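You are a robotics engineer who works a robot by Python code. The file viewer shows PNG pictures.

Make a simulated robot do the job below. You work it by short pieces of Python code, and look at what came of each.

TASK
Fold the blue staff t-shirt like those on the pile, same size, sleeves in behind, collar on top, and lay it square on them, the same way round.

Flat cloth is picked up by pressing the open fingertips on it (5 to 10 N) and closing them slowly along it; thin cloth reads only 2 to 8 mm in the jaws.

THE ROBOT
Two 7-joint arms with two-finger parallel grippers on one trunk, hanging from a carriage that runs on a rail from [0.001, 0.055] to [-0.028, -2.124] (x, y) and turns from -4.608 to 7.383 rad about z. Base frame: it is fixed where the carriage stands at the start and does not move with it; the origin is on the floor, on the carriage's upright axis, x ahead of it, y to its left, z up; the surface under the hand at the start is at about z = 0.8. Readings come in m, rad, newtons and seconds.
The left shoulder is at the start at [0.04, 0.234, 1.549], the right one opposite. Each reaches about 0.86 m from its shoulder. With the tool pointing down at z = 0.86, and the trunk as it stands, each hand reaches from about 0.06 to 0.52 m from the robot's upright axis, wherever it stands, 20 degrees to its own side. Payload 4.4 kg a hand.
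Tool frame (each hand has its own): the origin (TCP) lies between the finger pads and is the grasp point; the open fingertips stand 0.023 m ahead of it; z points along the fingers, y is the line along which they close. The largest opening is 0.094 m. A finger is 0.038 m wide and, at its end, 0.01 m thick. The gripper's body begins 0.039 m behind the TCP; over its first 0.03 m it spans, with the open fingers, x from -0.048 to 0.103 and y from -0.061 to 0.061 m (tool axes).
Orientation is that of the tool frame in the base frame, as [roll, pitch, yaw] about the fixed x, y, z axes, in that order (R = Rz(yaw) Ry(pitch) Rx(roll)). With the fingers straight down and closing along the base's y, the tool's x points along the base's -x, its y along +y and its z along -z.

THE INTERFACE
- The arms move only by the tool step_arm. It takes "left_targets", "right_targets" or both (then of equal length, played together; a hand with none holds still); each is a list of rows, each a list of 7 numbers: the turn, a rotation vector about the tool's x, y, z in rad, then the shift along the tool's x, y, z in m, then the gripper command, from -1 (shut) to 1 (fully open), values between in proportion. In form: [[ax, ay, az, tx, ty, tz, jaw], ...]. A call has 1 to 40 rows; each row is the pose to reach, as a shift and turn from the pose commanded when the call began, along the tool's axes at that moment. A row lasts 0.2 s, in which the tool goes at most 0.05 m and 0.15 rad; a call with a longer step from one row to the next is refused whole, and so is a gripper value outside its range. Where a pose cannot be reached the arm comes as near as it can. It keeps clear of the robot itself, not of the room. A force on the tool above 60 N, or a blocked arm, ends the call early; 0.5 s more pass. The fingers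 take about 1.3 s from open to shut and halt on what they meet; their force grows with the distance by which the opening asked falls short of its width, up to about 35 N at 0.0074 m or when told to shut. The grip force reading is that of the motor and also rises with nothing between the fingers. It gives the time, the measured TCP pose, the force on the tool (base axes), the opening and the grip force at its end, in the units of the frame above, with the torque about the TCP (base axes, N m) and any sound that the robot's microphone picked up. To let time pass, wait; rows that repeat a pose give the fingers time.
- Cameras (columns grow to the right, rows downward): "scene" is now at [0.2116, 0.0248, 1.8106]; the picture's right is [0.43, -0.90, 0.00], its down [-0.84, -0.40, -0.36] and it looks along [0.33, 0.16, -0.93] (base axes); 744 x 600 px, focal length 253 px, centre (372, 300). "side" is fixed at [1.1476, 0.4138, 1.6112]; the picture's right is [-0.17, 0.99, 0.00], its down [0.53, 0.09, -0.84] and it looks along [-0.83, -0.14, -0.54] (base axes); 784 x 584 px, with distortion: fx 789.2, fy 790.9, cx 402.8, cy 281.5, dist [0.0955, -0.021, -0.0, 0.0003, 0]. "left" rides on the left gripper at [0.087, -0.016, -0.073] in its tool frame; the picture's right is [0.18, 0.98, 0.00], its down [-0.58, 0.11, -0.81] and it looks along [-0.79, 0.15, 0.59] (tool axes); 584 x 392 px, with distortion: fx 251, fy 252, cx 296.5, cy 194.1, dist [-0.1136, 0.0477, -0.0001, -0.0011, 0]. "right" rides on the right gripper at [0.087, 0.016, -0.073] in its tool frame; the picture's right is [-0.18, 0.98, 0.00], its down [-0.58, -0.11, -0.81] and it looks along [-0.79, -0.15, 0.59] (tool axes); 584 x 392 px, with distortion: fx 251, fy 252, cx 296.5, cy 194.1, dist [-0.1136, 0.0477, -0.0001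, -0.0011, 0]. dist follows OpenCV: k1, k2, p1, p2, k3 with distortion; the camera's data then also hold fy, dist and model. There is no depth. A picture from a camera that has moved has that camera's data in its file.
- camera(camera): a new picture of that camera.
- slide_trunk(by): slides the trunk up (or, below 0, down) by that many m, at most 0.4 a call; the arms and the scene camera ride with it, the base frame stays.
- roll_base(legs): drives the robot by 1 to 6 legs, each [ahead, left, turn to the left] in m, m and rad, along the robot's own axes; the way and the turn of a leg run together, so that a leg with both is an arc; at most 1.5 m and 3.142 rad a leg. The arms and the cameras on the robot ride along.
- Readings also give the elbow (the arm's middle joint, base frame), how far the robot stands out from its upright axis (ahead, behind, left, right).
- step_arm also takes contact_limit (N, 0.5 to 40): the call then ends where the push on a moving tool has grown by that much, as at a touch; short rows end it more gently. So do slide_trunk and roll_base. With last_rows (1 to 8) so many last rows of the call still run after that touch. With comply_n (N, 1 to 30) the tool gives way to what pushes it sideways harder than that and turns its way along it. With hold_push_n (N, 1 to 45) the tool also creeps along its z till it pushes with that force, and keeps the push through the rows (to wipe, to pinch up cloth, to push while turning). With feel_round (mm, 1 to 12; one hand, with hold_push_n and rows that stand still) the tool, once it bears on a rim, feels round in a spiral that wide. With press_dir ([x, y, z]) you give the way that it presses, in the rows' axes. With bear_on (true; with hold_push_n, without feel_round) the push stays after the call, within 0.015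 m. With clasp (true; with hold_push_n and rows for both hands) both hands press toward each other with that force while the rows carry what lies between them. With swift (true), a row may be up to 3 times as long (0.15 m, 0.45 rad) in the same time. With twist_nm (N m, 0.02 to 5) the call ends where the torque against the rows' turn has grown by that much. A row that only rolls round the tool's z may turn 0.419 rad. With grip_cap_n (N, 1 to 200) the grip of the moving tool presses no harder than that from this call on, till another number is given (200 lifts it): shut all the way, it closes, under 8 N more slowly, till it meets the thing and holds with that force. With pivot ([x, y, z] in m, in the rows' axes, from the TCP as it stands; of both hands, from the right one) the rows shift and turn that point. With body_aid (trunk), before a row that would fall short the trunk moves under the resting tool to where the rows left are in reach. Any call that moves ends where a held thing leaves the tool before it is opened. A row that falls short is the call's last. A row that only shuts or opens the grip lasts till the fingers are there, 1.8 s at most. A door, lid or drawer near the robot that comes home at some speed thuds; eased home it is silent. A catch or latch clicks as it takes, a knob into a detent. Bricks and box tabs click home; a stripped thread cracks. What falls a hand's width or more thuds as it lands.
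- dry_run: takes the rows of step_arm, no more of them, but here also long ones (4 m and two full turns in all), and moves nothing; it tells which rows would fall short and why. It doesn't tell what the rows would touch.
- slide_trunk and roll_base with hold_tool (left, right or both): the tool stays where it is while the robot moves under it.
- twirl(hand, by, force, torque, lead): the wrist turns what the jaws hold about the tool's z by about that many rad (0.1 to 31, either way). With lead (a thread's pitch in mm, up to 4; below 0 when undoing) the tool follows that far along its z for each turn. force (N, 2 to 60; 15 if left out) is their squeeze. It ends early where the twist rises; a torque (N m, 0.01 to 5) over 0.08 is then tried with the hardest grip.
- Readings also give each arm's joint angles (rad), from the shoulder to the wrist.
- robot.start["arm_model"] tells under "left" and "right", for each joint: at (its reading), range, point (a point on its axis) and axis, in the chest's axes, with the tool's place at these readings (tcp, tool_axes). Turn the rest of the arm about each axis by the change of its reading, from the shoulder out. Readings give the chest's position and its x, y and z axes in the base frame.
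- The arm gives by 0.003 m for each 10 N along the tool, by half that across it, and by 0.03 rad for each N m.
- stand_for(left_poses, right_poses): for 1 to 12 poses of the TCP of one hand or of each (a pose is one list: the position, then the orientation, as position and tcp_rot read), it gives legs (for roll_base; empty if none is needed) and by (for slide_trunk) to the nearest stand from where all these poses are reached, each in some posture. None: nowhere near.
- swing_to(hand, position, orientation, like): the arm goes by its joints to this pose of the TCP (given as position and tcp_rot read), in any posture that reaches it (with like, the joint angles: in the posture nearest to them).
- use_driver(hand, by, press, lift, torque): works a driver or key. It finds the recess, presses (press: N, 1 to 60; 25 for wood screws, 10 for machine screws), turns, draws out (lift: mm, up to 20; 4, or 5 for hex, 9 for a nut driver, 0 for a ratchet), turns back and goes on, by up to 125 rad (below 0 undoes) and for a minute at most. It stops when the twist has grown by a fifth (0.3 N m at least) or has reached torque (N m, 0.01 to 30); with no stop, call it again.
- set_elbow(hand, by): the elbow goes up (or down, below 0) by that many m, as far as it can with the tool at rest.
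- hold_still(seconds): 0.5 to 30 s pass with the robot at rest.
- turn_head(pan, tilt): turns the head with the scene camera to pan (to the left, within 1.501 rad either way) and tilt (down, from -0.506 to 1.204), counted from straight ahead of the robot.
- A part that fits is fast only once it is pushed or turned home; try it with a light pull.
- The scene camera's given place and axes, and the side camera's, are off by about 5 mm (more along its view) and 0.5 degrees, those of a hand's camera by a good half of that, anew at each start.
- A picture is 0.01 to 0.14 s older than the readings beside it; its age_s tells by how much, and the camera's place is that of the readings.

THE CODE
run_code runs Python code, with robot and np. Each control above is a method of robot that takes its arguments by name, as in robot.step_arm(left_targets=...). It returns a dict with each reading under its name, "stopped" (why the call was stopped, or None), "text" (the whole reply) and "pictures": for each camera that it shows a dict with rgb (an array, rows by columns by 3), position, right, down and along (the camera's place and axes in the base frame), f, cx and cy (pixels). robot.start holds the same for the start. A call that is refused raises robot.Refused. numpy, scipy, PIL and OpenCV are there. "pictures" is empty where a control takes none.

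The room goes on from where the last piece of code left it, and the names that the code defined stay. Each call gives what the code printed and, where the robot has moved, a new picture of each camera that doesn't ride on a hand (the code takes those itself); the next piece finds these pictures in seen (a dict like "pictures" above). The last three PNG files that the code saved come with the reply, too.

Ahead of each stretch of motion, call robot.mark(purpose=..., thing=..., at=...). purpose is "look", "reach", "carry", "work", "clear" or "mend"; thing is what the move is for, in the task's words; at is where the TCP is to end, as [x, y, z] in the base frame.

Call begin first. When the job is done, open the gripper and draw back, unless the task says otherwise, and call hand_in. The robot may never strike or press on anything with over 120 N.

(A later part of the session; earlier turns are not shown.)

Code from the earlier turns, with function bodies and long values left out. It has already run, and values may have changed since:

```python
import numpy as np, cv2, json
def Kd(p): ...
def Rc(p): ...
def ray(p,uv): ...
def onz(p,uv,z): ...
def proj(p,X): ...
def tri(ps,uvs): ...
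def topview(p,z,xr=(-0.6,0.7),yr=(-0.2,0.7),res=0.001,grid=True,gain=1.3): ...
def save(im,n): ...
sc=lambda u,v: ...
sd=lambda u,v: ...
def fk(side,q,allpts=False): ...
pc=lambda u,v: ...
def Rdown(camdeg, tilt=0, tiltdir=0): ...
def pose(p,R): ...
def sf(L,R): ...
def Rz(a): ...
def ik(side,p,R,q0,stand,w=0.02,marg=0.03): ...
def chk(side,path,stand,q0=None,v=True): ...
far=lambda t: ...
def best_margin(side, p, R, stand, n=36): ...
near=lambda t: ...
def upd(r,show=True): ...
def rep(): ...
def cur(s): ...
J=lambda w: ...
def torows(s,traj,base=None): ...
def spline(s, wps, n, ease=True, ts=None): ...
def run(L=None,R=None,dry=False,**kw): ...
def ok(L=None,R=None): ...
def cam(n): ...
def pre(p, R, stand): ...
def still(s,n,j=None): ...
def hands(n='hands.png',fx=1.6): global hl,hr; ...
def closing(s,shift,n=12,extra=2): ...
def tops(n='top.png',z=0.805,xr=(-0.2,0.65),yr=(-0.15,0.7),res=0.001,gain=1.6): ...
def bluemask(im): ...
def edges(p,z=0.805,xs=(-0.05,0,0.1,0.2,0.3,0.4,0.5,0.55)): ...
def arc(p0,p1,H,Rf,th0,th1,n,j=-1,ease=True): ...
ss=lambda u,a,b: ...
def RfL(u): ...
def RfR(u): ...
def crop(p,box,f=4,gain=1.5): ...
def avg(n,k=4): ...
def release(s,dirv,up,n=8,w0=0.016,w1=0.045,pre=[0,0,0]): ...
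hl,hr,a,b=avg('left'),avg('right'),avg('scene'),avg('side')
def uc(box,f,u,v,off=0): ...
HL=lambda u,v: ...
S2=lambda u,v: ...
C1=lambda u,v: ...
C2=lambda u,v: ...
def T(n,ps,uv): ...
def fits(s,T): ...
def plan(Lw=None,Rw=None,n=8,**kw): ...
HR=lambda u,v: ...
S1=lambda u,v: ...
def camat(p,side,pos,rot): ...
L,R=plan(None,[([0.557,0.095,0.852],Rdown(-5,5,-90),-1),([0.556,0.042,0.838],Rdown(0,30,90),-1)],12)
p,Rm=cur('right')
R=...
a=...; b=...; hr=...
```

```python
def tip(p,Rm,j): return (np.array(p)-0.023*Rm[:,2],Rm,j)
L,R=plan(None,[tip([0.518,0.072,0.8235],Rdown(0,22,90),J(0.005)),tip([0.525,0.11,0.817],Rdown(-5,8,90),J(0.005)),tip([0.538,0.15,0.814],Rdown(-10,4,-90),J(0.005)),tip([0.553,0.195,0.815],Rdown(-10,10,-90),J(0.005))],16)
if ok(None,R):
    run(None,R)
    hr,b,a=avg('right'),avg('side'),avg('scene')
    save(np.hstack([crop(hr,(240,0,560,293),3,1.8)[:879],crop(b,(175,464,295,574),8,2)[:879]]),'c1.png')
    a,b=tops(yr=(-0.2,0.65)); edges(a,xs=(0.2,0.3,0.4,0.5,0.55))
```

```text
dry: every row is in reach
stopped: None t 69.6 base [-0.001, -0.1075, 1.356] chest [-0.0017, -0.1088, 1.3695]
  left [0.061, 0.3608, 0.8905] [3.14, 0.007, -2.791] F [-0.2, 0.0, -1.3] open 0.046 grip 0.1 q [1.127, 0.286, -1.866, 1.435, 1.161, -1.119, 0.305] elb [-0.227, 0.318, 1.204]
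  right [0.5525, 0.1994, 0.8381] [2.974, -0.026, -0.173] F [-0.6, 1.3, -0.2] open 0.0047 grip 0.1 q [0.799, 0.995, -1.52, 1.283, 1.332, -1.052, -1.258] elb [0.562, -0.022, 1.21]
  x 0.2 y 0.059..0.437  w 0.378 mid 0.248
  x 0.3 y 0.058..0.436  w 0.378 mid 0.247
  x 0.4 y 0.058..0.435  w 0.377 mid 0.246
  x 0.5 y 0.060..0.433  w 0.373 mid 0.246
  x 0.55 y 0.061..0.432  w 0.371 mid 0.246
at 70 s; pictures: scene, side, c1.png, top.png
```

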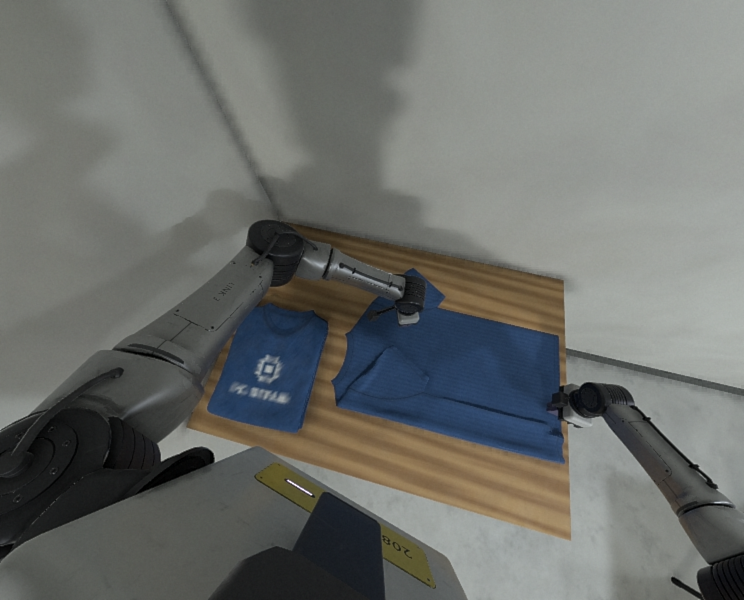

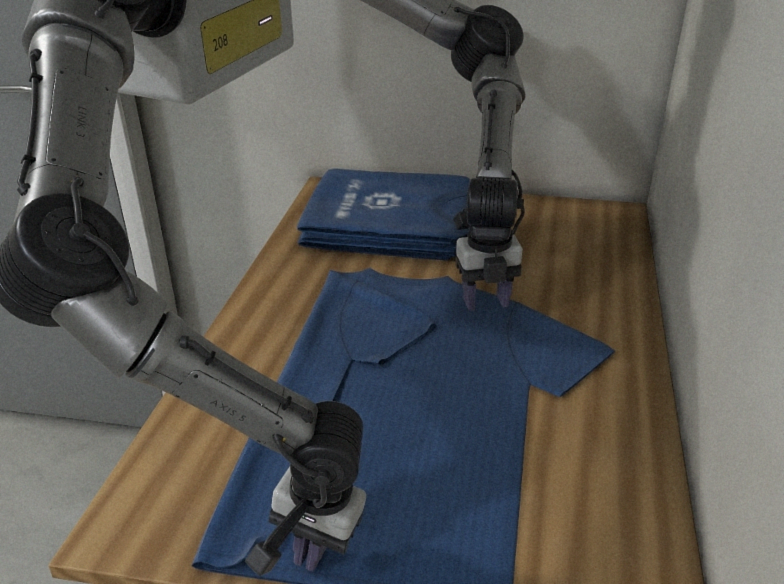

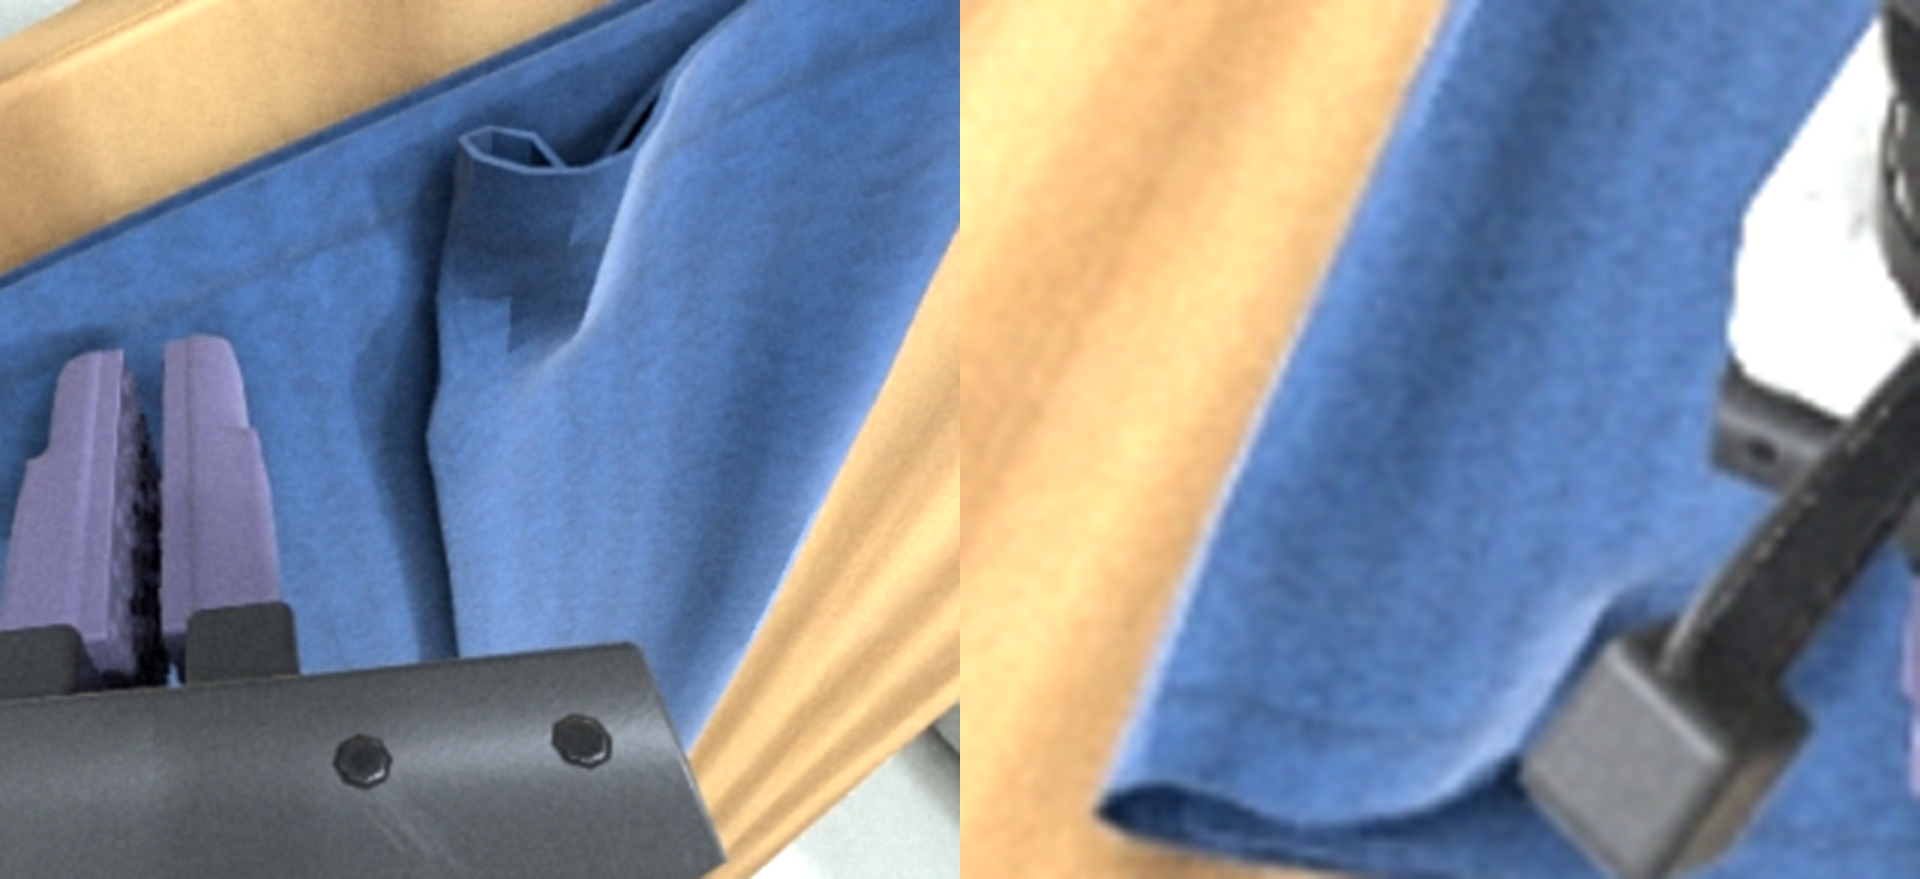

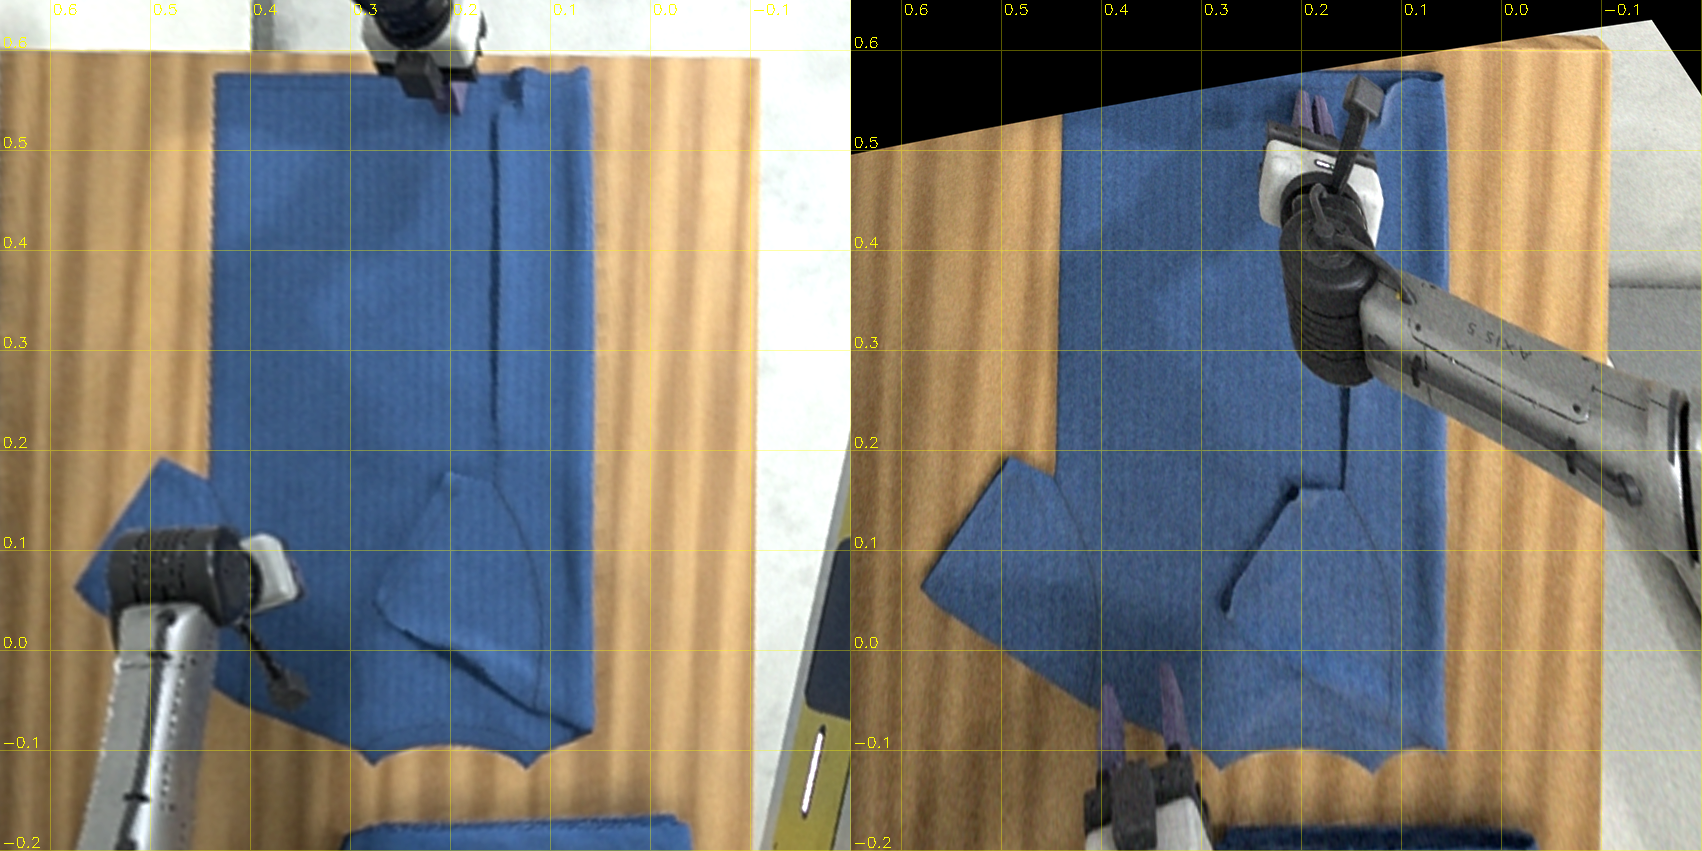

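```python
robot.mark(purpose='reach',thing='far sleeve and hem corner of the blue t-shirt',at=[0.064,0.543,0.826])
L,R=plan([([0.061,0.388,0.885],Rdown(180),J(0.045))],[([0.552,0.22,0.872],Rdown(-3),J(0.025)),([0.551,0.245,0.885],Rdown(0),J(0.045))],7)
if ok(L,R):
    run(L,R)
    upd(robot.roll_base(legs=[[0.1519,0.031,0]]))
    hands(); a,b=tops(yr=(-0.2,0.65))
```

```text
dry: every row is in reach
stopped: None t 71.4 base [-0.001, -0.1075, 1.356] chest [-0.0016, -0.1091, 1.3692]
  left [0.0616, 0.3873, 0.8852] [-3.14, 0.0, 3.14] F [0.2, -0.1, -0.7] open 0.046 grip 0.0 q [1.155, 0.253, -1.901, 1.323, 1.246, -1.075, -0.136] elb [-0.214, 0.321, 1.2111]
  right [0.5511, 0.2446, 0.8844] [3.136, -0.003, 0.0] F [1.6, -0.7, 0.1] open 0.0452 grip 0.2 q [0.859, 1.04, -1.475, 1.381, 1.286, -1.004, -1.379] elb [0.571, -0.024, 1.23]
stopped: None t 73.2 base [0.0002, 0.0503, 1.355] chest [0.0001, 0.0473, 1.3692]
  left [0.0625, 0.5436, 0.8851] [-3.14, 0.0, 3.142] F [-0.6, 0.1, -0.9] open 0.046 grip 0.1 q [1.155, 0.253, -1.901, 1.323, 1.244, -1.075, -0.134] elb [-0.212, 0.477, 1.211]
  right [0.5519, 0.4019, 0.8842] [3.136, -0.004, 0.002] F [-0.4, 0.8, 0.1] open 0.0452 grip 0.1 q [0.859, 1.04, -1.475, 1.381, 1.286, -1.004, -1.379] elb [0.573, 0.133, 1.23]
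at 73 s; pictures: scene, side, hands.png, top.png
```

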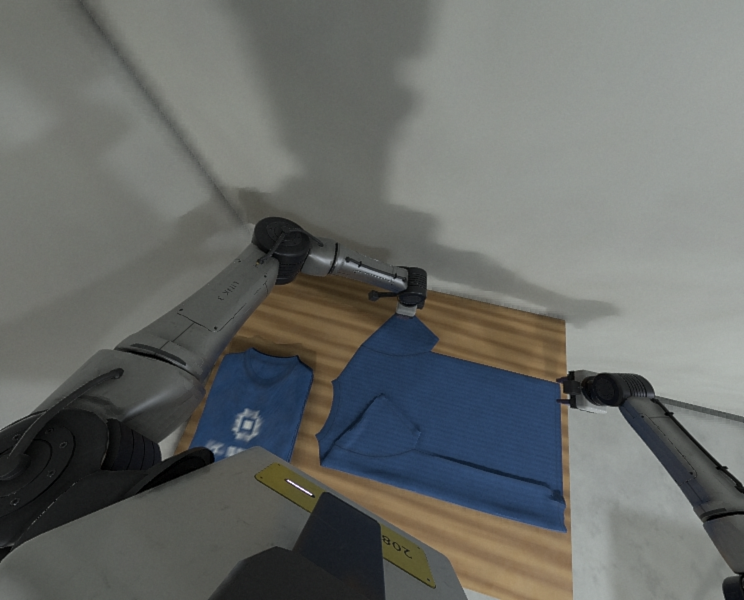

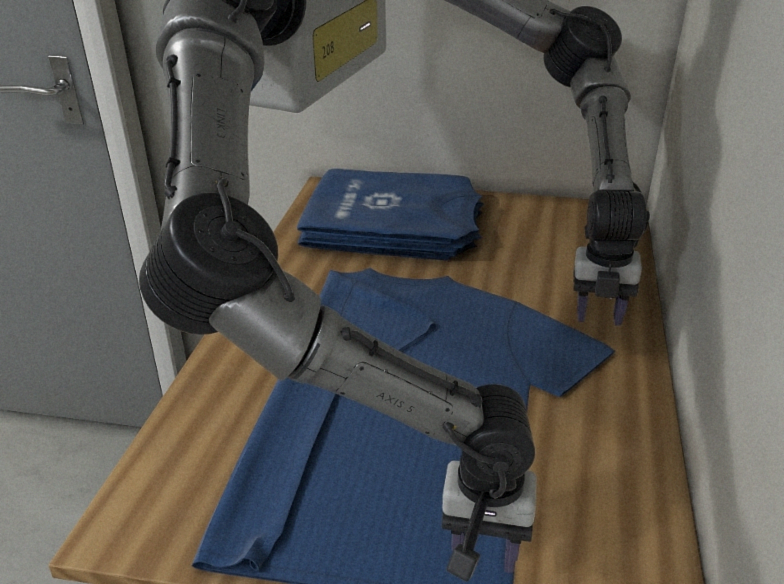

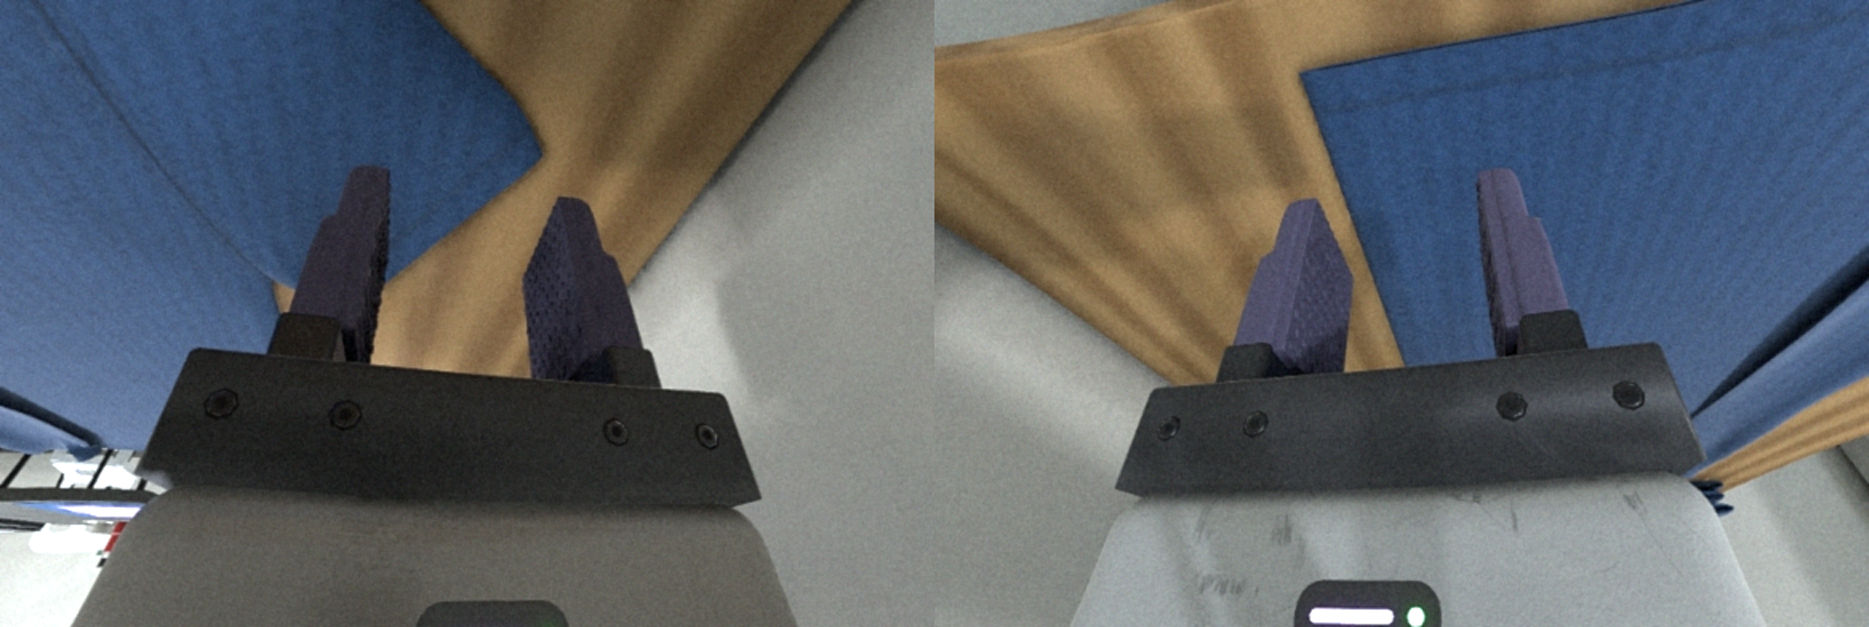

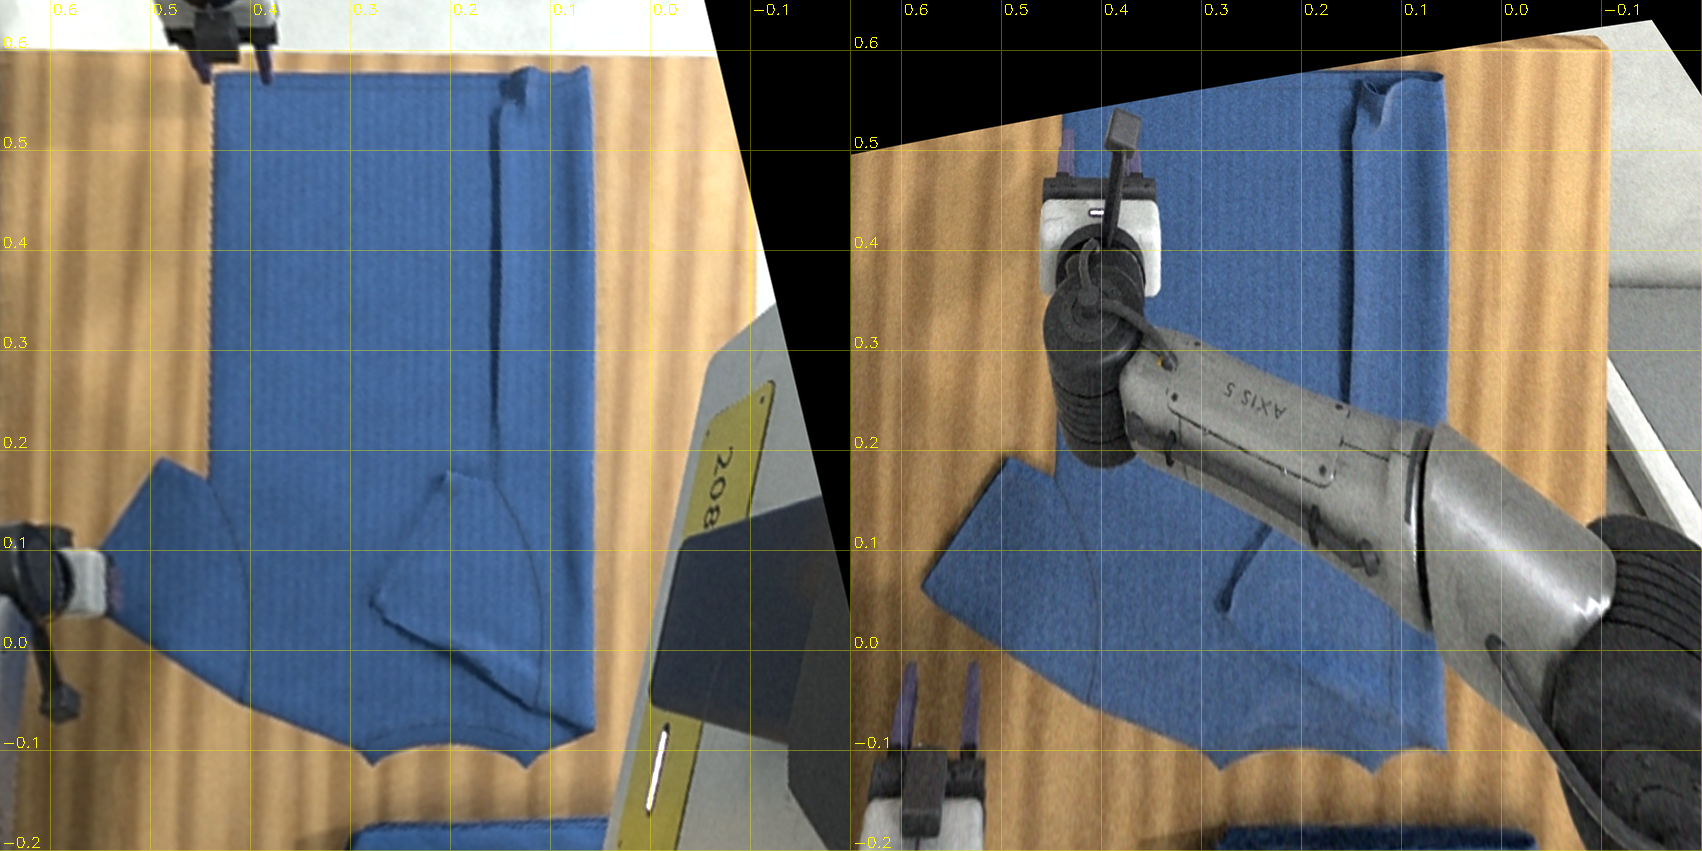

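```python
tl=onz(hl,[(545/1.6,153/1.6)],0.805)[0]; tr=onz(hr,[((1300-934)/1.6,72/1.6),((1403-934)/1.6,365/1.6)],0.805); print(tl,tr); tr=tr[0]
GL=np.array([tl[0]+0.001,tl[1]-0.019-0.020]); GR=np.array([tr[0]-0.023,tr[1]-0.012-0.019]); print(GL,GR)
L,R=plan([([*GL,0.834],Rdown(180),J(0.04))],[([*GR,0.834],Rdown(0),J(0.038))],5)
run(L,R)
run(still('left',6),still('right',6),hold_push_n=7)
hands()
```

```text
[0.06411969 0.57433071 0.805     ] [[0.58580903 0.43510646 0.805     ]
 [0.36864974 0.44007316 0.805     ]]
[0.06511969 0.53533071] [0.56280903 0.40410646]
stopped: None t 75.1 base [0.0002, 0.0506, 1.355] chest [0.0003, 0.0478, 1.3692]
  left [0.0652, 0.5357, 0.8344] [-3.14, -0.002, 3.142] F [-1.2, 1.3, 0.6] open 0.04 grip 0.0 q [1.063, 0.197, -1.908, 1.185, 1.211, -1.012, -0.176] elb [-0.1949, 0.46, 1.179]
  right [0.5632, 0.4038, 0.8346] [-3.14, -0.002, 0.0] F [-0.5, -0.2, 0.2] open 0.0393 grip 0.1 q [0.794, 0.948, -1.466, 1.189, 1.319, -0.915, -1.484] elb [0.555, 0.148, 1.201]
stopped: None t 76.6 base [0.0002, 0.0506, 1.355] chest [0.0005, 0.048, 1.3693]
  left [0.0659, 0.5364, 0.825] [3.142, 0.0, 3.142] F [-0.9, 0.4, 5.8] open 0.04 grip 0.0 q [1.044, 0.185, -1.906, 1.148, 1.21, -0.998, -0.195] elb [-0.191, 0.456, 1.173]
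  right [0.5635, 0.4045, 0.8256] [-3.14, -0.002, 0.0] F [-1.7, -0.5, 6.3] open 0.0372 grip 0.1 q [0.782, 0.927, -1.463, 1.152, 1.325, -0.902, -1.499] elb [0.55, 0.152, 1.195]
at 77 s; pictures: scene, side, hands.png
```

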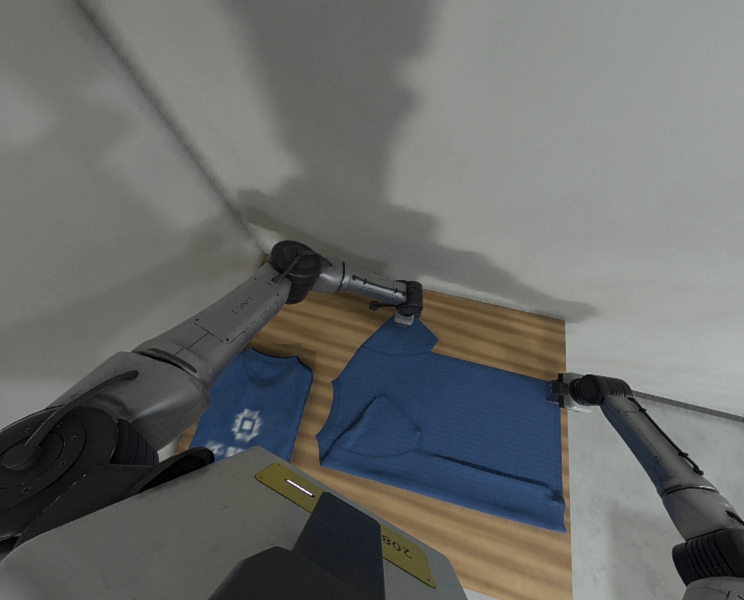

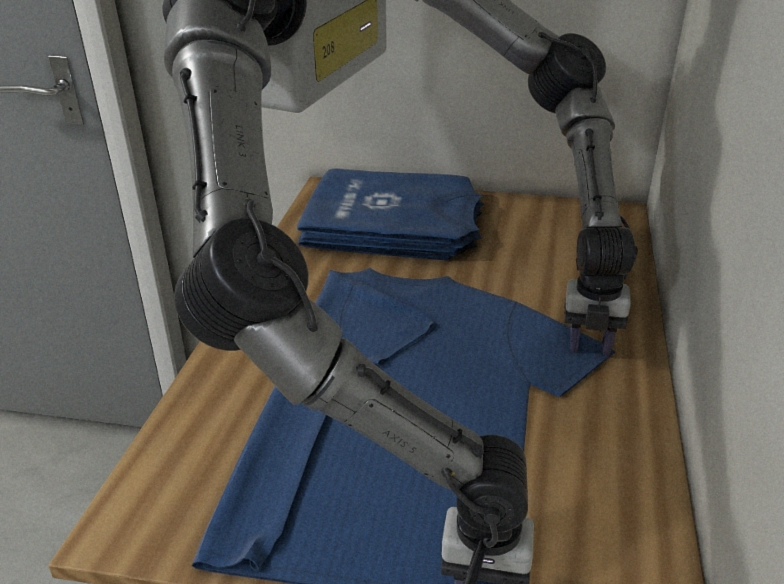

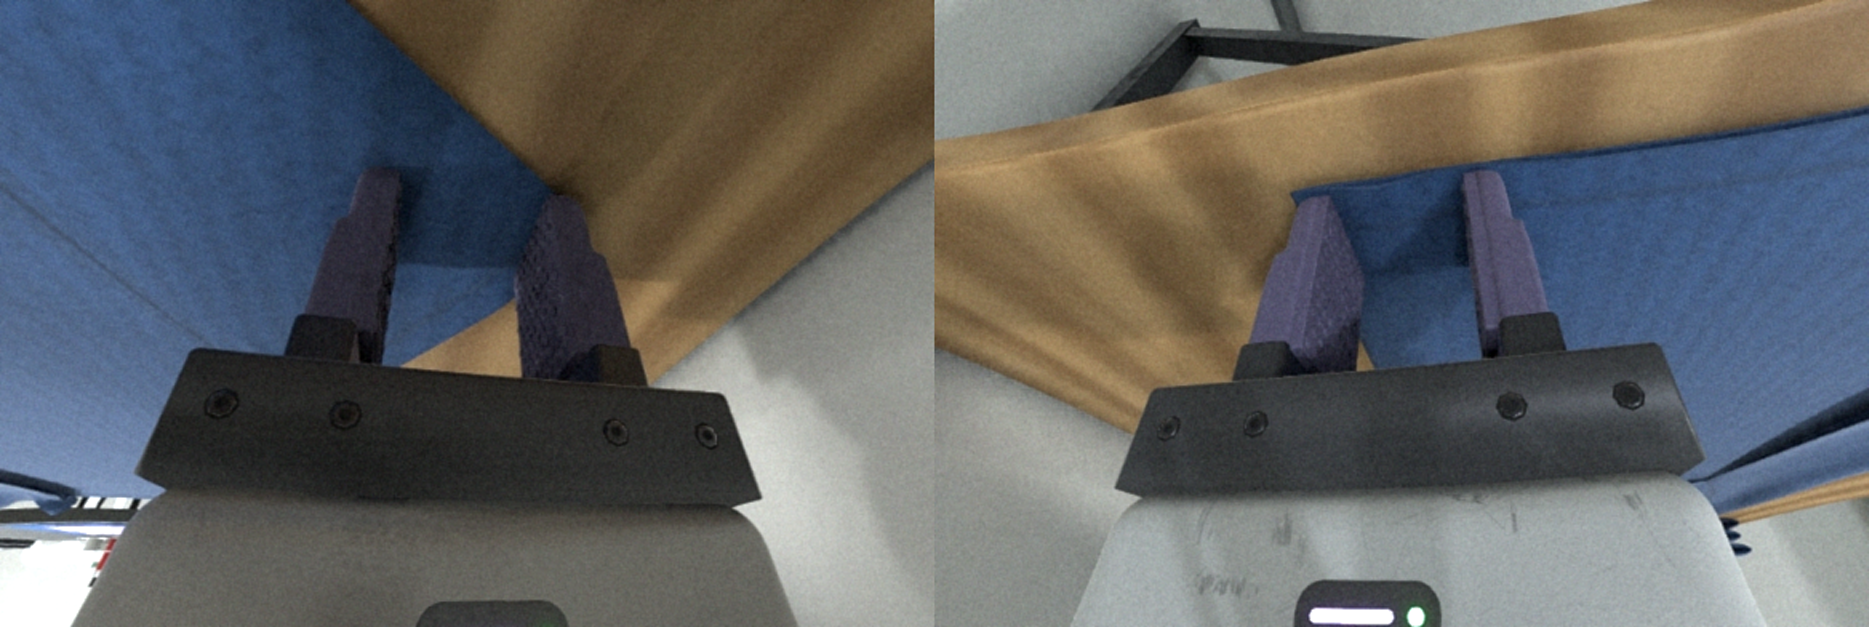

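```python
run(closing('left',[0,-0.016,0],n=10),closing('right',[0,-0.015,0],n=10),hold_push_n=7)
hands()
```

```text
stopped: None t 79.1 base [0.0002, 0.0507, 1.355] chest [0.0006, 0.049, 1.3692]
  left [0.0666, 0.5239, 0.8251] [3.135, 0.002, -3.138] F [-0.3, 4.1, 6.3] open 0.0031 grip 16.0 q [1.038, 0.195, -1.913, 1.203, 1.166, -1.004, -0.133] elb [-0.196, 0.455, 1.171]
  right [0.5636, 0.3922, 0.8256] [-3.138, 0.003, -0.003] F [-1.2, 0.6, 9.2] open 0.0049 grip 35.1 q [0.763, 0.96, -1.461, 1.199, 1.316, -0.888, -1.48] elb [0.556, 0.14, 1.198]
at 79 s; pictures: scene, side, hands.png
```

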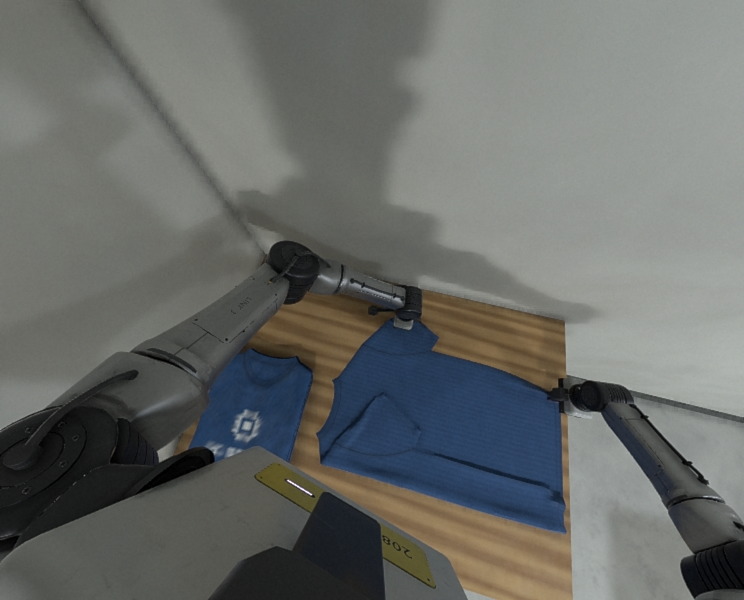

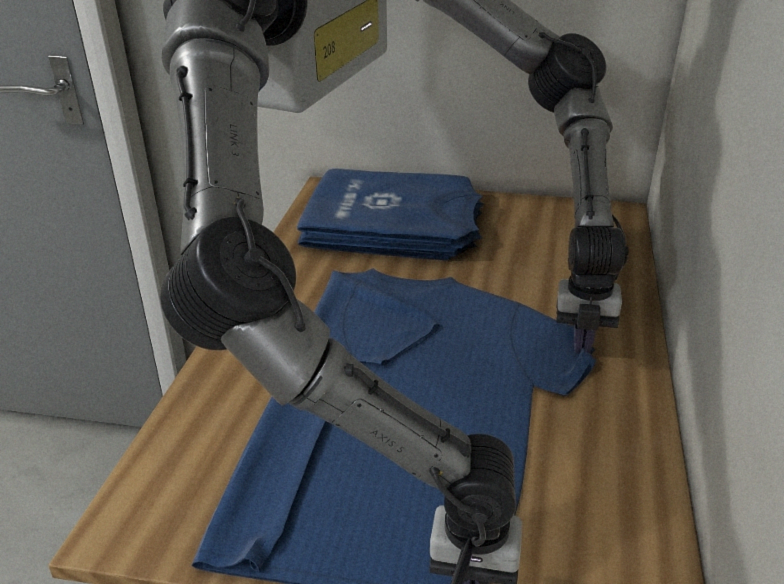

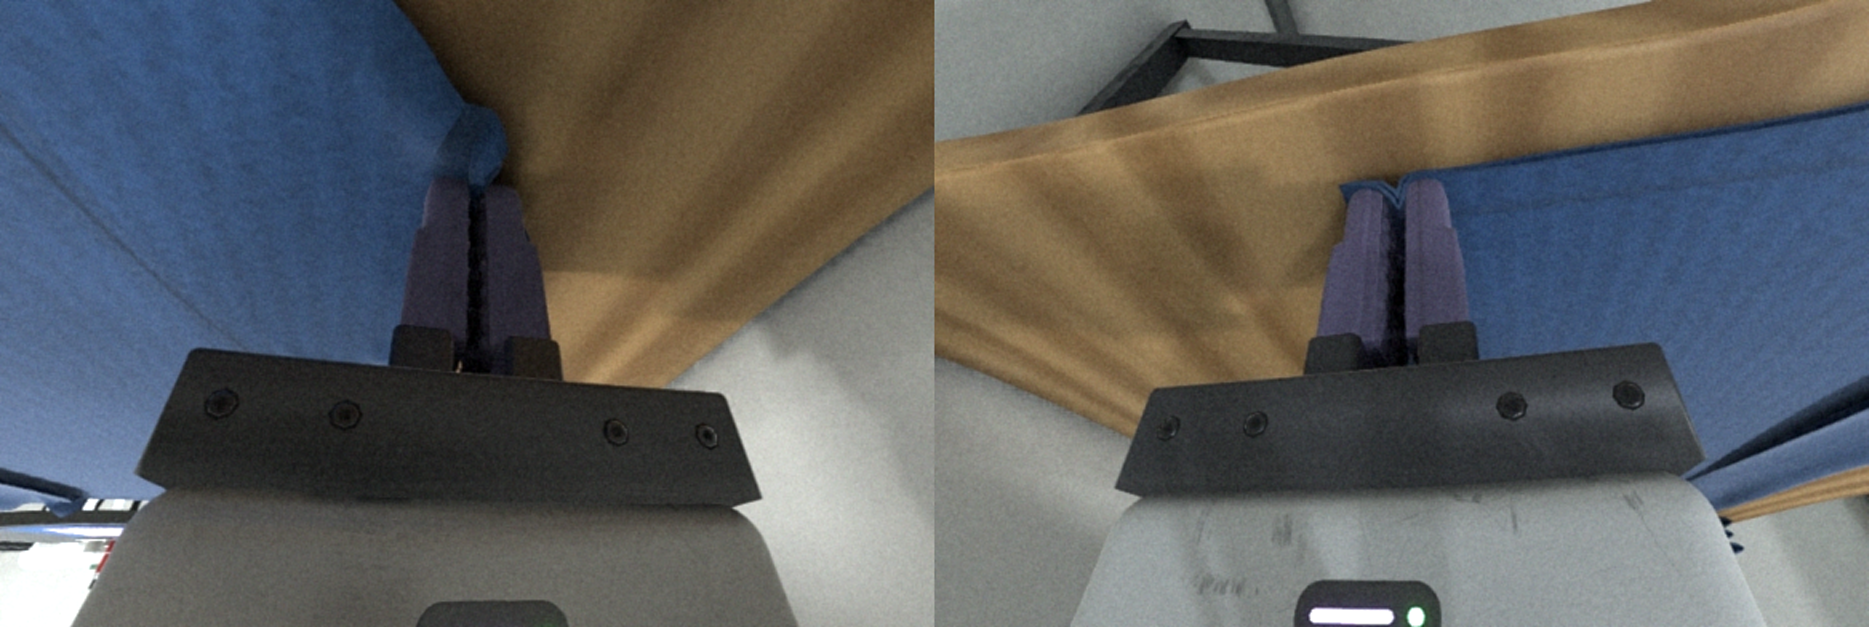

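```python
robot.mark(purpose='work',thing='far side and sleeve of the blue t-shirt',at=[0.066,0.155,0.845])
L,R=plan([tip([0.066,0.45,0.885],Rdown(180,5,90),-1),tip([0.065,0.36,0.93],Rdown(180,15,90),-1),tip([0.064,0.27,0.90],Rdown(180,32,90),-1),tip([0.064,0.20,0.845],Rdown(180,48,90),-1)],
 [tip([0.563,0.375,0.822],Rdown(0,5,90),-1),tip([0.563,0.353,0.832],Rdown(0,15,90),-1),tip([0.563,0.33,0.832],Rdown(0,32,90),-1),tip([0.563,0.308,0.828],Rdown(0,48,90),-1)],26)
if ok(L,R):
    run(L,R); hands(); a,b=tops(yr=(-0.1,0.65)); edges(a,xs=(-0.07,-0.03,0,0.1,0.2,0.3,0.4,0.5,0.55))
```

```text
dry: every row is in reach
stopped: None t 85.2 base [0.0002, 0.0506, 1.355] chest [0.0001, 0.0479, 1.3692]
  left [0.061, 0.179, 0.8585] [2.311, -0.004, 3.135] F [-1.0, 1.0, 0.5] open 0.0029 grip 15.1 q [0.798, -0.309, -2.56, 1.758, 0.41, -2.011, 1.257] elb [-0.044, 0.337, 1.105]
  right [0.5627, 0.2874, 0.8403] [-2.306, 0.0, 0.007] F [-0.5, 0.7, 1.1] open 0.0044 grip 35.1 q [-0.326, 1.066, -0.445, 1.538, 0.026, -0.019, -0.634] elb [0.544, -0.066, 1.178]
  x -0.07 y 0.063..0.233  w 0.170 mid 0.148
  x -0.03 y 0.063..0.179  w 0.116 mid 0.121
  x 0 y 0.063..0.092  w 0.029 mid 0.077
  x 0.1 y 0.065..0.349  w 0.284 mid 0.207
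  x 0.2 y 0.062..0.348  w 0.286 mid 0.205
  x 0.3 y 0.060..0.348  w 0.288 mid 0.204
  x 0.4 y 0.059..0.349  w 0.290 mid 0.204
  x 0.5 y 0.059..0.349  w 0.290 mid 0.204
  x 0.55 y 0.060..0.344  w 0.284 mid 0.202
at 86 s; pictures: scene, side, hands.png, top.png
```

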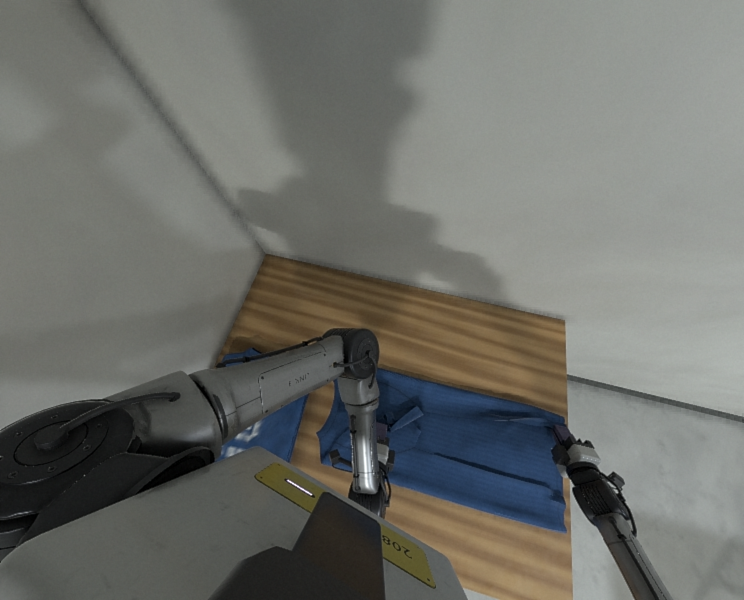

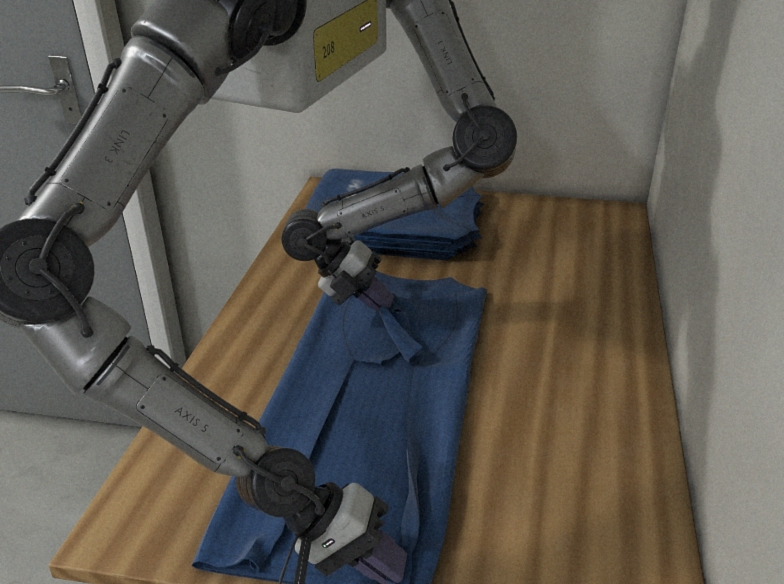

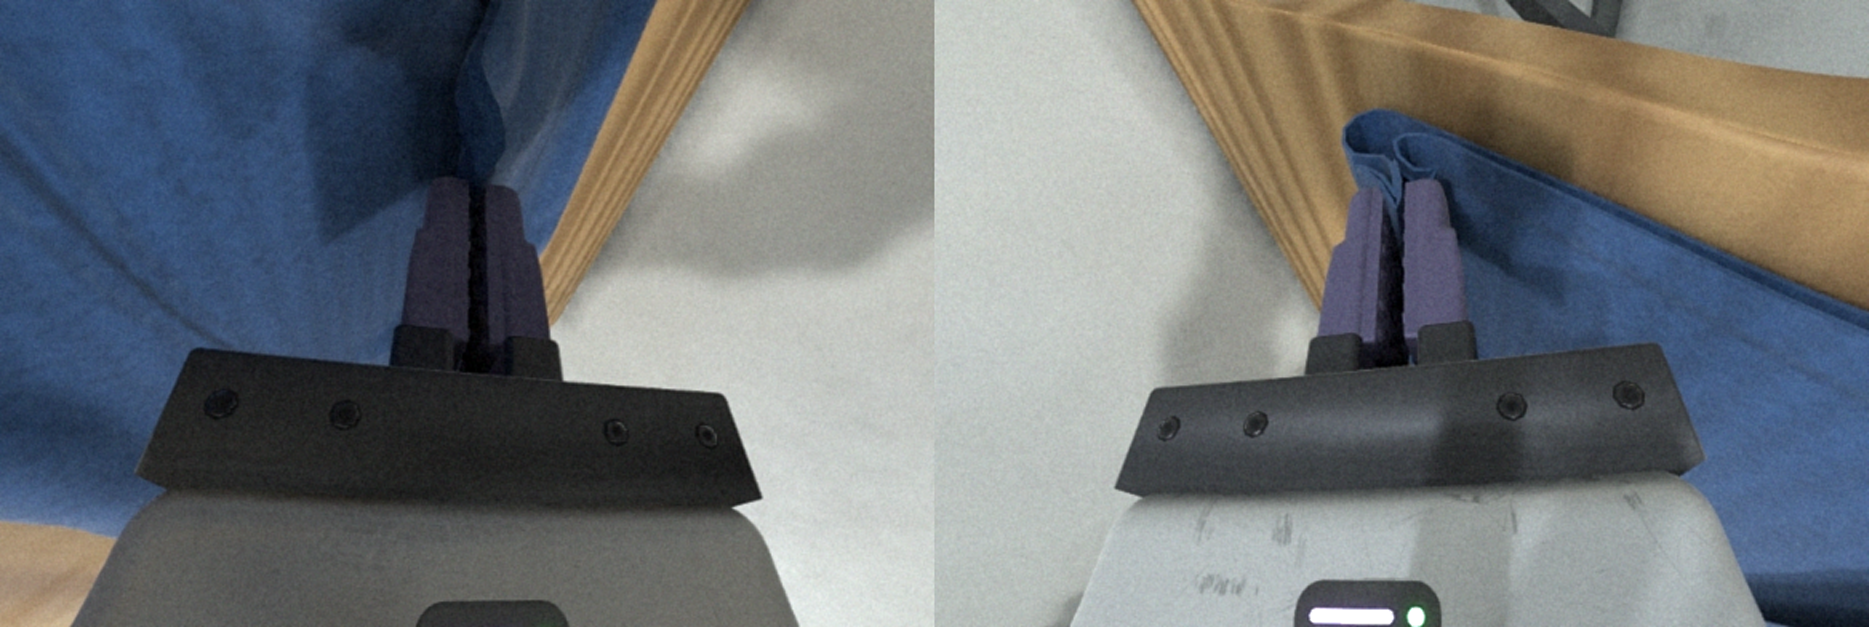

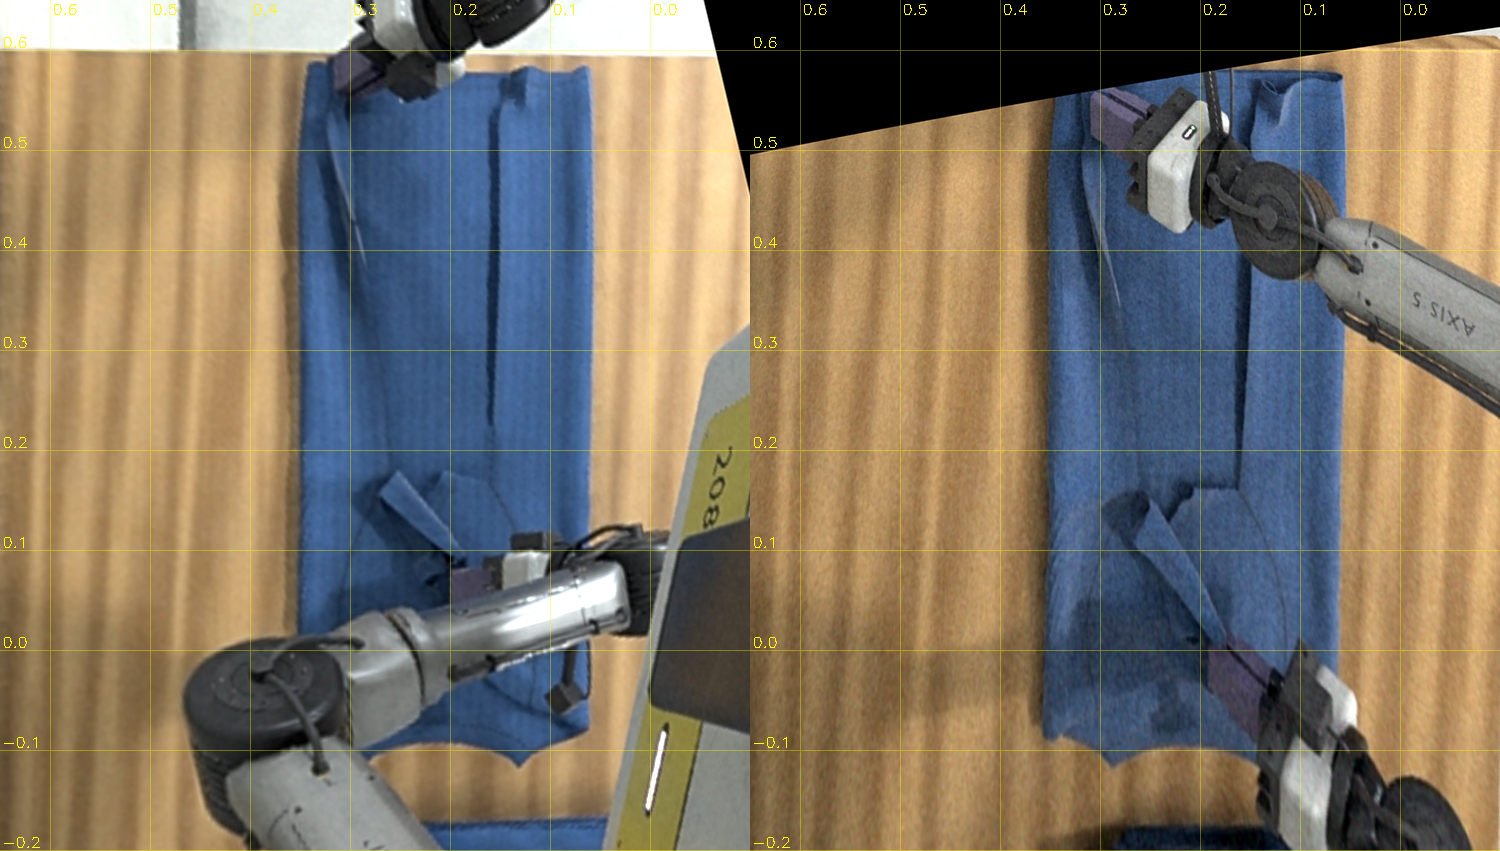

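```python
Lw=[tip([0.064,0.160,0.830],Rdown(180,44,90),-1)]; Rw=[tip([0.563,0.284,0.823],Rdown(0,48,90),-1)]
L,R=plan(Lw,Rw,7)
ok(L,R)
L2=L+[tip([0.064,y,0.823],Rdown(180,t,90),J(0.02)) for y,t in[(0.14,35),(0.12,25),(0.09,15)]]
ok(L2,None)
```

```text
dry: every row is in reach
dry: every row is in reach
at 86 s; pictures: scene, side
```

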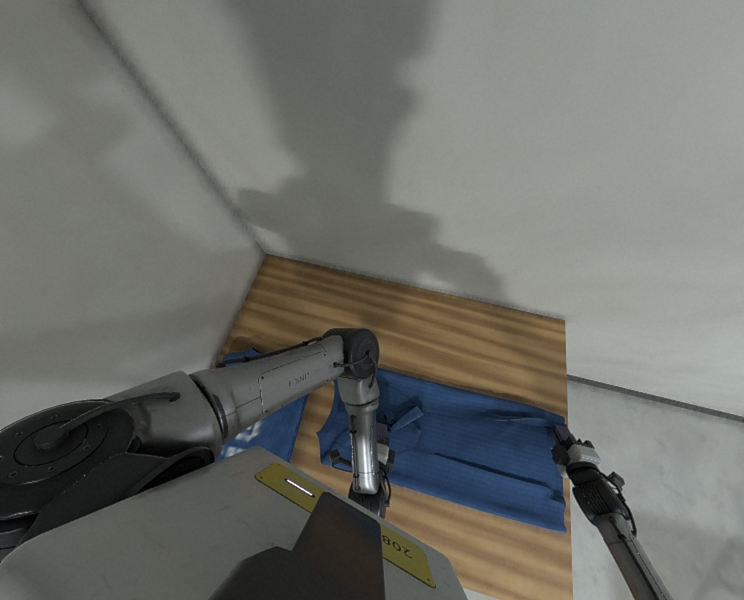

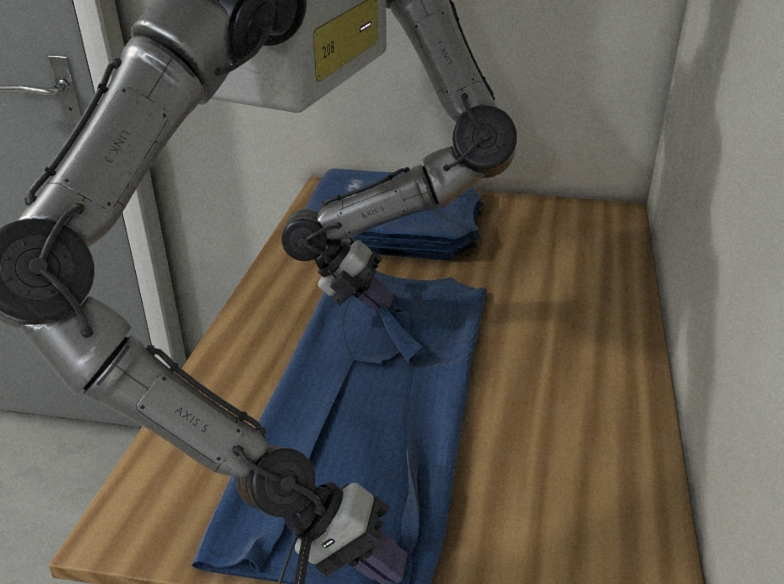

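```python
Lw=[tip([0.064,0.163,0.830],Rdown(180,44,90),-1)]; Rw=[tip([0.563,0.283,0.824],Rdown(0,47,90),-1)]
L,R=plan(Lw,Rw,7)
run(L,R); hands(); a,b=tops(yr=(-0.1,0.65)); edges(a,xs=(0.1,0.2,0.3,0.4,0.5,0.55)); edges(b,xs=(-0.07,-0.03,0,0.1,0.2,0.3))
```

```text
stopped: None t 87.5 base [0.0002, 0.0506, 1.355] chest [0.0001, 0.0478, 1.3692]
  left [0.0645, 0.1471, 0.8463] [2.37, 0.002, -3.138] F [-1.1, 1.6, 0.1] open 0.0029 grip 15.2 q [0.686, -0.269, -2.506, 1.714, 0.319, -2.011, 1.183] elb [-0.062, 0.313, 1.078]
  right [0.5627, 0.2659, 0.8395] [-2.327, -0.003, -0.004] F [0.6, 1.2, 0.6] open 0.0044 grip 35.0 q [-0.415, 1.07, -0.379, 1.567, 0.019, -0.028, -0.637] elb [0.542, -0.081, 1.183]
  x 0.1 y 0.113..0.336  w 0.223 mid 0.224
  x 0.2 y 0.062..0.335  w 0.273 mid 0.198
  x 0.3 y 0.060..0.335  w 0.275 mid 0.197
  x 0.4 y 0.059..0.337  w 0.278 mid 0.198
  x 0.5 y 0.059..0.336  w 0.277 mid 0.197
  x 0.55 y 0.061..0.334  w 0.273 mid 0.197
  x -0.07 y 0.122..0.340  w 0.218 mid 0.231
  x -0.03 y 0.109..0.339  w 0.230 mid 0.224
  x 0 y 0.084..0.338  w 0.254 mid 0.211
  x 0.1 y 0.063..0.336  w 0.273 mid 0.199
  x 0.2 y 0.062..0.336  w 0.274 mid 0.199
  x 0.3 y 0.058..0.336  w 0.278 mid 0.197
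at 89 s; pictures: scene, side, hands.png, top.png
```

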